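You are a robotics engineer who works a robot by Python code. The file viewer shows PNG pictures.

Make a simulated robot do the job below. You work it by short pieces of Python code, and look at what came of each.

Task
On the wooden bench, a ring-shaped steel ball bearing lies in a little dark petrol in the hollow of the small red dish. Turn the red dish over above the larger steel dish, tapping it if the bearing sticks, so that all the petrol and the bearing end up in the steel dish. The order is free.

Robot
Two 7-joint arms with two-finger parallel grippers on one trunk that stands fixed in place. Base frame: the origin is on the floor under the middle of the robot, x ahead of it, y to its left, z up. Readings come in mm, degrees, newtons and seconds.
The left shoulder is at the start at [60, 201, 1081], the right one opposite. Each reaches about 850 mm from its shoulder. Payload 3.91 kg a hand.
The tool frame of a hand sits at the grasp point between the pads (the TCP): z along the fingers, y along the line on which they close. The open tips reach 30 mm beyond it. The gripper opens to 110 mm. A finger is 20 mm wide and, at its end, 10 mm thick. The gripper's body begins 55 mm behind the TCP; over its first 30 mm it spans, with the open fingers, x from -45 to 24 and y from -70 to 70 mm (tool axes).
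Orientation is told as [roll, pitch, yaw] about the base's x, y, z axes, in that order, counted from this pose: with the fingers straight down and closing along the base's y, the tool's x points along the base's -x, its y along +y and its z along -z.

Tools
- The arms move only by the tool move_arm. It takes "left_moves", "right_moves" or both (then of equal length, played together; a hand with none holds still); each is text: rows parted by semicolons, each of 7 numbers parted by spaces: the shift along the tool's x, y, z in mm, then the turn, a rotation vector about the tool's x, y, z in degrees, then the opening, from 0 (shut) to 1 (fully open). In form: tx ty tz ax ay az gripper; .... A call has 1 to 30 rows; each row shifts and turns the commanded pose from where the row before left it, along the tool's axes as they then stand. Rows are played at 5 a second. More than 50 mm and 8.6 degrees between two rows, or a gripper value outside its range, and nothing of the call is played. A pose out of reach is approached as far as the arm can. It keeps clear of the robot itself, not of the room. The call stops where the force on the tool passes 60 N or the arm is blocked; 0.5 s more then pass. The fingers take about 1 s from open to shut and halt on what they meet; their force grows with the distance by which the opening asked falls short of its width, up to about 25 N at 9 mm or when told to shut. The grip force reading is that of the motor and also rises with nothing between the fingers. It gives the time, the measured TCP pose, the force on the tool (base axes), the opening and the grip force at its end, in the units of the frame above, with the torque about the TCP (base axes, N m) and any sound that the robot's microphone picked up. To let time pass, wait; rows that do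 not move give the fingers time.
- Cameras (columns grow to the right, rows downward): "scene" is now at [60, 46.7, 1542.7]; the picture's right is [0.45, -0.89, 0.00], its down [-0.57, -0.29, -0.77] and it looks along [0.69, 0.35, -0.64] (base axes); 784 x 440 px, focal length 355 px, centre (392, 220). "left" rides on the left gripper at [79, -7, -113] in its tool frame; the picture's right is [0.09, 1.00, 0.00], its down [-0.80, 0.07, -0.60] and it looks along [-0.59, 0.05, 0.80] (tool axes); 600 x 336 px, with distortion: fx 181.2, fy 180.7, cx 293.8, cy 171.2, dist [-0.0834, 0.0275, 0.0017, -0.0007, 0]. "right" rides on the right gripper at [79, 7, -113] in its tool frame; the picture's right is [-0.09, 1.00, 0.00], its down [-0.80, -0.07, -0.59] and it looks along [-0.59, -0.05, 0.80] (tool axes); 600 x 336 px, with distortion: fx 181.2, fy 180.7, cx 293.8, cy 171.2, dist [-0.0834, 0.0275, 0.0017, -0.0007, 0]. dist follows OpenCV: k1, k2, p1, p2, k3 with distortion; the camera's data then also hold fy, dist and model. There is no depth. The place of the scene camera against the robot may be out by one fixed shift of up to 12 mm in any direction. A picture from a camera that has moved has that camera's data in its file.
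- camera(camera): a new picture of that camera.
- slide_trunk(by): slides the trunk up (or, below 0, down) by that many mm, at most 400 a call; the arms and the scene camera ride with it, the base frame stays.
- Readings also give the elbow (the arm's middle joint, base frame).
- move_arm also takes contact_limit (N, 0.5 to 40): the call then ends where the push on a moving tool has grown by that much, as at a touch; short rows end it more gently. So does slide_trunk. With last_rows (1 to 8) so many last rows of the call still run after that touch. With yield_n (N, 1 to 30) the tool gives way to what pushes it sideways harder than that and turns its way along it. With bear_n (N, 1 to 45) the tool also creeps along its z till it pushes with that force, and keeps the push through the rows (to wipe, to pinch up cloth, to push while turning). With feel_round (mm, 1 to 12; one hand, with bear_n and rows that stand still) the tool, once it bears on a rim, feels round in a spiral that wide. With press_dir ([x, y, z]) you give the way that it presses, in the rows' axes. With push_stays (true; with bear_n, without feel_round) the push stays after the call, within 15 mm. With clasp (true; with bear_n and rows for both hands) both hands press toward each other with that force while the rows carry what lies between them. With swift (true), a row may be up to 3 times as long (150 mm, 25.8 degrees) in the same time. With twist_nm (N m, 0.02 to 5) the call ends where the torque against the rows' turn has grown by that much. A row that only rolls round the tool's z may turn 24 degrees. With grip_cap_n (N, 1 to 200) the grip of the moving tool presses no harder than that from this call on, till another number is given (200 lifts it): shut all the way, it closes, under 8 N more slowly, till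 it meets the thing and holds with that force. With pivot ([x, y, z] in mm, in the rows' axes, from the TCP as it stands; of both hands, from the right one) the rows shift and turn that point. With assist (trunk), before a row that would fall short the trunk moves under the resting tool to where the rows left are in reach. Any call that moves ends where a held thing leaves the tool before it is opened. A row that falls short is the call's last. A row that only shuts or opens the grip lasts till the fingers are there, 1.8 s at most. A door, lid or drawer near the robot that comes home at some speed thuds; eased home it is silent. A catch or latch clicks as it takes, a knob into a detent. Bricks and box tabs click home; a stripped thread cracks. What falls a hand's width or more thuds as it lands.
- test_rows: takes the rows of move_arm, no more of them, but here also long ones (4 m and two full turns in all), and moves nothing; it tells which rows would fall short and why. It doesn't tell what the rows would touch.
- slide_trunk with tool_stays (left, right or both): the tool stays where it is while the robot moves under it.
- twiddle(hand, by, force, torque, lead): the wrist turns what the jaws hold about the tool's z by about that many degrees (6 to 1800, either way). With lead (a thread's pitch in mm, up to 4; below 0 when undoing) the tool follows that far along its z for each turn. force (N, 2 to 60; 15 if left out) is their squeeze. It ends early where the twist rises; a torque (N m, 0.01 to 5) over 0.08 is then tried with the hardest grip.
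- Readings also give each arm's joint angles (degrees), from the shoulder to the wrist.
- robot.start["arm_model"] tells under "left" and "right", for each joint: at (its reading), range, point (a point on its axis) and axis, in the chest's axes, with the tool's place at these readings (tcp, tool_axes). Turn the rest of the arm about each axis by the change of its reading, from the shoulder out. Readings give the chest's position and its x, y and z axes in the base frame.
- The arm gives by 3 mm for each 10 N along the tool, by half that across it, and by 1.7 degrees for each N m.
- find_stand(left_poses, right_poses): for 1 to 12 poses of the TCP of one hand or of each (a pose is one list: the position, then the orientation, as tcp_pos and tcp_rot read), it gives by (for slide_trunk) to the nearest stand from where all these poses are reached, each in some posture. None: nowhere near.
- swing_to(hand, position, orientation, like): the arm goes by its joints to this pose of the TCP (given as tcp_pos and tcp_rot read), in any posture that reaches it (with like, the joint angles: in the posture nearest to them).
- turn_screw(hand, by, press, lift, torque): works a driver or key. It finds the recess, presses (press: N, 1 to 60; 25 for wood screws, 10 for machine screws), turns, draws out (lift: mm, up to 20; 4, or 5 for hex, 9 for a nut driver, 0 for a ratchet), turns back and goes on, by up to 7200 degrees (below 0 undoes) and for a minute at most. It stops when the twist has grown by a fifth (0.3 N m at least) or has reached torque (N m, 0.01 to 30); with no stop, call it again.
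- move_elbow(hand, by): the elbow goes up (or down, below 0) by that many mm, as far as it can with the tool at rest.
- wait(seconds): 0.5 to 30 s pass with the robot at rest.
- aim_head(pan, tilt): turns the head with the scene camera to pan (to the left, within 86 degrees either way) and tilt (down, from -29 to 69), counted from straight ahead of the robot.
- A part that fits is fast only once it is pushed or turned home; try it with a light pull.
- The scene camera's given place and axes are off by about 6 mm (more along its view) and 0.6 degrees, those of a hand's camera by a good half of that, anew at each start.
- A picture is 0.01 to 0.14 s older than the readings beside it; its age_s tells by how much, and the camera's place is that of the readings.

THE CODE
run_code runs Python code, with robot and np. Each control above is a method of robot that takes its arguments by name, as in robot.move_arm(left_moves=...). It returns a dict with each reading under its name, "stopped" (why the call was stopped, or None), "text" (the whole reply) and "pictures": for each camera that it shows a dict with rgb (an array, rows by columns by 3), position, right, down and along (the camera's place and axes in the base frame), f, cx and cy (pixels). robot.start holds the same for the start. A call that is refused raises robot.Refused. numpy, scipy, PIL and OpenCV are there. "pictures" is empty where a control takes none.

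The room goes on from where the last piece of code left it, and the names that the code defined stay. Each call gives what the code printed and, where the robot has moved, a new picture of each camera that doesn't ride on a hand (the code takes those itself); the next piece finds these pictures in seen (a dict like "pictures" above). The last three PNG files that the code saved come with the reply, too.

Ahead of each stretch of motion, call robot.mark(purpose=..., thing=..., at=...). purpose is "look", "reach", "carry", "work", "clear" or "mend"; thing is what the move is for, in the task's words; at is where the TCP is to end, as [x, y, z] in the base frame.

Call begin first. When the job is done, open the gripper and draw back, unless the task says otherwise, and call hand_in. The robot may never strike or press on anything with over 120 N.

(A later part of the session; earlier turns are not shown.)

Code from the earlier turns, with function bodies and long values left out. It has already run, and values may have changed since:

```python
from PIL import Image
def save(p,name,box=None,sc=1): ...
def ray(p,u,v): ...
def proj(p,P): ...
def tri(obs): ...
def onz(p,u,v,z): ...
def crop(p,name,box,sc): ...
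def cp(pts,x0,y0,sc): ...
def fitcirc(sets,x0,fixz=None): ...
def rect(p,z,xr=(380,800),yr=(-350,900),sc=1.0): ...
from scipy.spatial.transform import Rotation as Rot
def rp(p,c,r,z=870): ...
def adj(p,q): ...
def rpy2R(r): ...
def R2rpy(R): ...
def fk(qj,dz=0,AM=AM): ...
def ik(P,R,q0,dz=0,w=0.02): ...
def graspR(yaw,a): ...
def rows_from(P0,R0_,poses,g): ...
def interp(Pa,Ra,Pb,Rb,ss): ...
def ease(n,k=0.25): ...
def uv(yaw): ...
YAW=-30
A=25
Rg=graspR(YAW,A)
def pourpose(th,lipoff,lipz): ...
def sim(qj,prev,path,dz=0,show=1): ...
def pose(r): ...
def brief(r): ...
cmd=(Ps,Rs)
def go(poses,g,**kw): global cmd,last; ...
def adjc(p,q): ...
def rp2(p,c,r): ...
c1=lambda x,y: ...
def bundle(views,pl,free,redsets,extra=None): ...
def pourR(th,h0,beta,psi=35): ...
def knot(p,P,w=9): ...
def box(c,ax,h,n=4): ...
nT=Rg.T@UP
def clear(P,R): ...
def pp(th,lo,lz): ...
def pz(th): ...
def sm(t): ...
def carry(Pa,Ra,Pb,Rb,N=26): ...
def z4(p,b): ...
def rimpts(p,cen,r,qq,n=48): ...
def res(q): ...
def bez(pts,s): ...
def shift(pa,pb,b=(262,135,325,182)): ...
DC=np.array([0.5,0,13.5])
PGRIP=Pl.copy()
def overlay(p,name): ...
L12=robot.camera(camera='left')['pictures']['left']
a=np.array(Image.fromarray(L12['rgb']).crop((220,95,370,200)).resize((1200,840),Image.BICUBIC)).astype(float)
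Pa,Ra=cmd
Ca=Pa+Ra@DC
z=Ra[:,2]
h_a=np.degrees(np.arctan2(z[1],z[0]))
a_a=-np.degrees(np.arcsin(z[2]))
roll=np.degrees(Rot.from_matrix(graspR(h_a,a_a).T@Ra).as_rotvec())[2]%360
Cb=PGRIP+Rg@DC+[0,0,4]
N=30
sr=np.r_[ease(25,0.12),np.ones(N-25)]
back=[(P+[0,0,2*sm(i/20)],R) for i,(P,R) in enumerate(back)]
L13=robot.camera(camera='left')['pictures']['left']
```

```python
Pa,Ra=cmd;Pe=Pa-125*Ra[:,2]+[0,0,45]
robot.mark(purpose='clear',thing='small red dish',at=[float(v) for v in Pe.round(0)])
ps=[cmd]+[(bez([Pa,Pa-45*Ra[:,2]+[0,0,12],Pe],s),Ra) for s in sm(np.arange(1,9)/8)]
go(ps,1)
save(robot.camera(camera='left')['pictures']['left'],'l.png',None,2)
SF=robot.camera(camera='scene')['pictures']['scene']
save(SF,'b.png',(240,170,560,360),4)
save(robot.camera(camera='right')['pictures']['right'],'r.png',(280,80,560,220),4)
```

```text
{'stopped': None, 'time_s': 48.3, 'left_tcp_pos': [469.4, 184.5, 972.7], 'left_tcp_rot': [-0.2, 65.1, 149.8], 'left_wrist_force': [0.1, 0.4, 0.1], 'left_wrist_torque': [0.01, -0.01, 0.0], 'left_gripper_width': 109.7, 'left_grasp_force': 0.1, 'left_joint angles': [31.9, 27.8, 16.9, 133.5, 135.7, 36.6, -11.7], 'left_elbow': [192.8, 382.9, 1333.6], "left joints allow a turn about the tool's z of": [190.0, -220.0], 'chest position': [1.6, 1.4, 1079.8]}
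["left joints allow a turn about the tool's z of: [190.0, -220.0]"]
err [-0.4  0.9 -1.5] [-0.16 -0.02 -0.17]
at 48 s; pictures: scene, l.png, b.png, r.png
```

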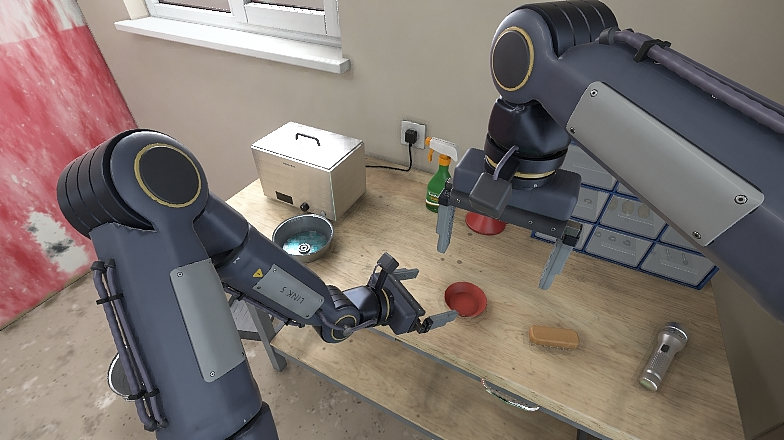

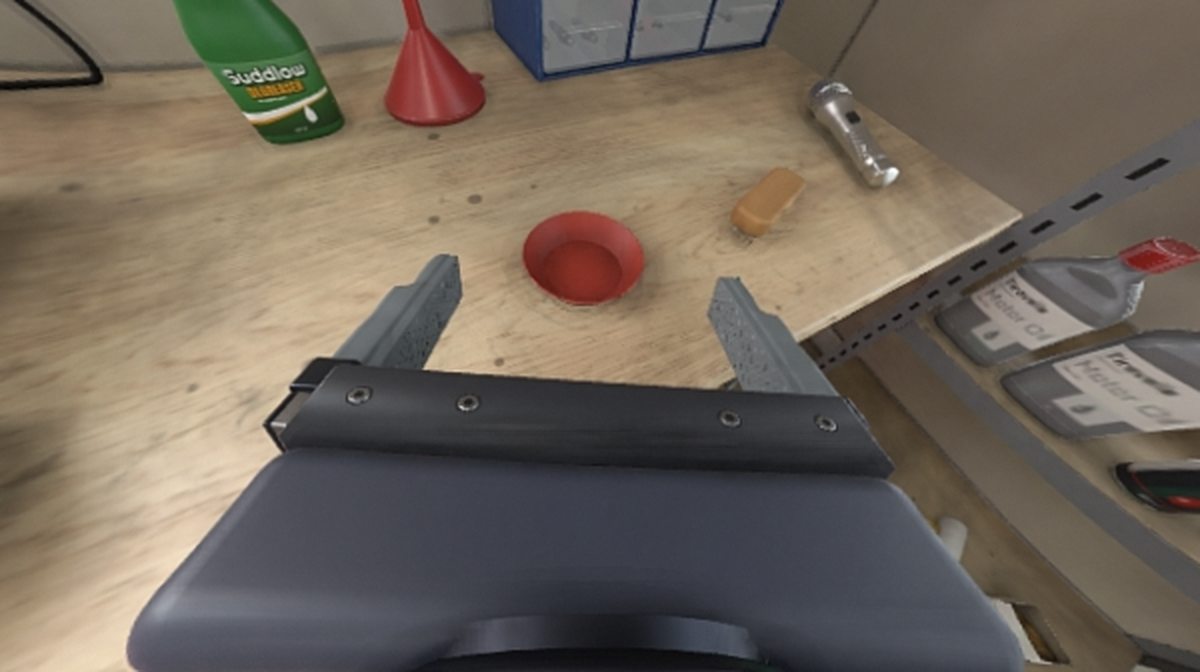

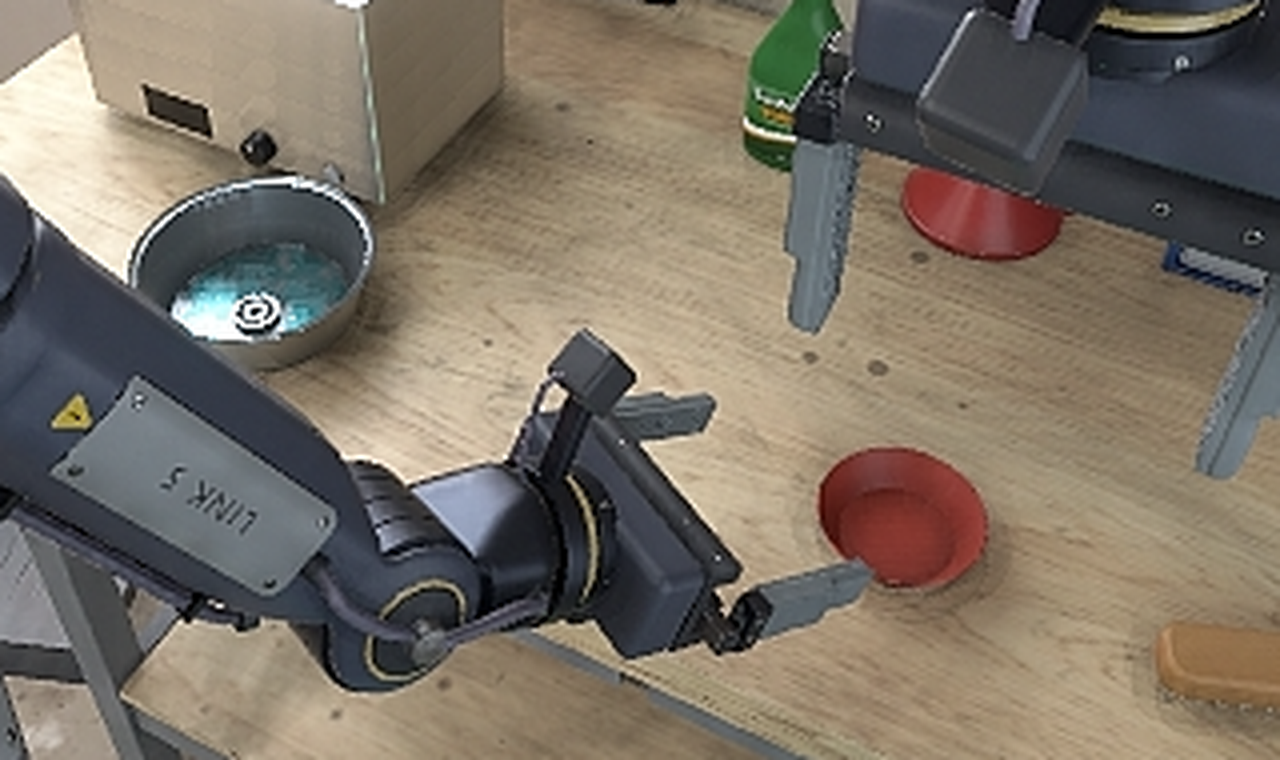

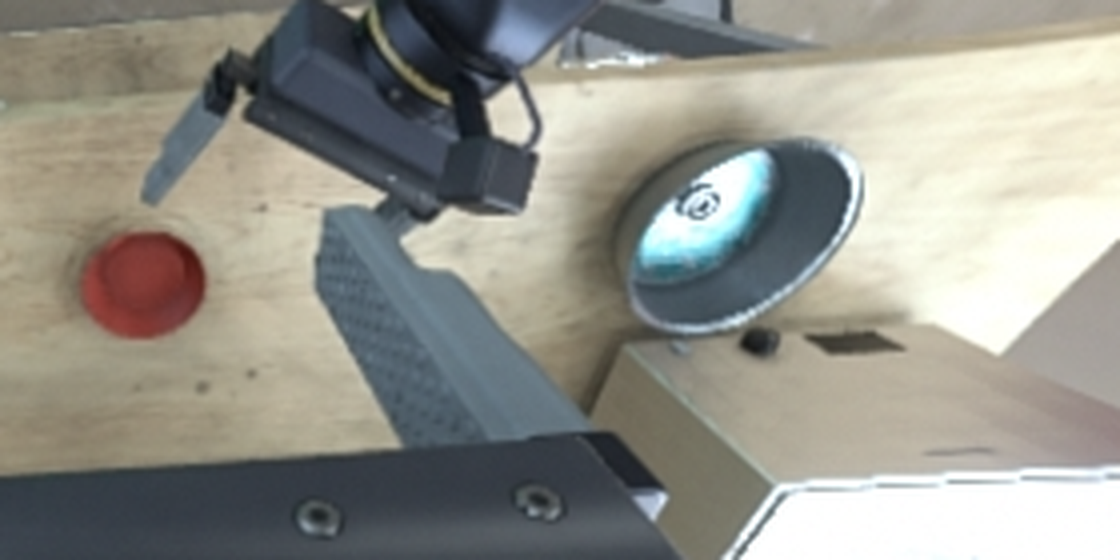

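Request:
hand_in()

```text
Handed in.
```

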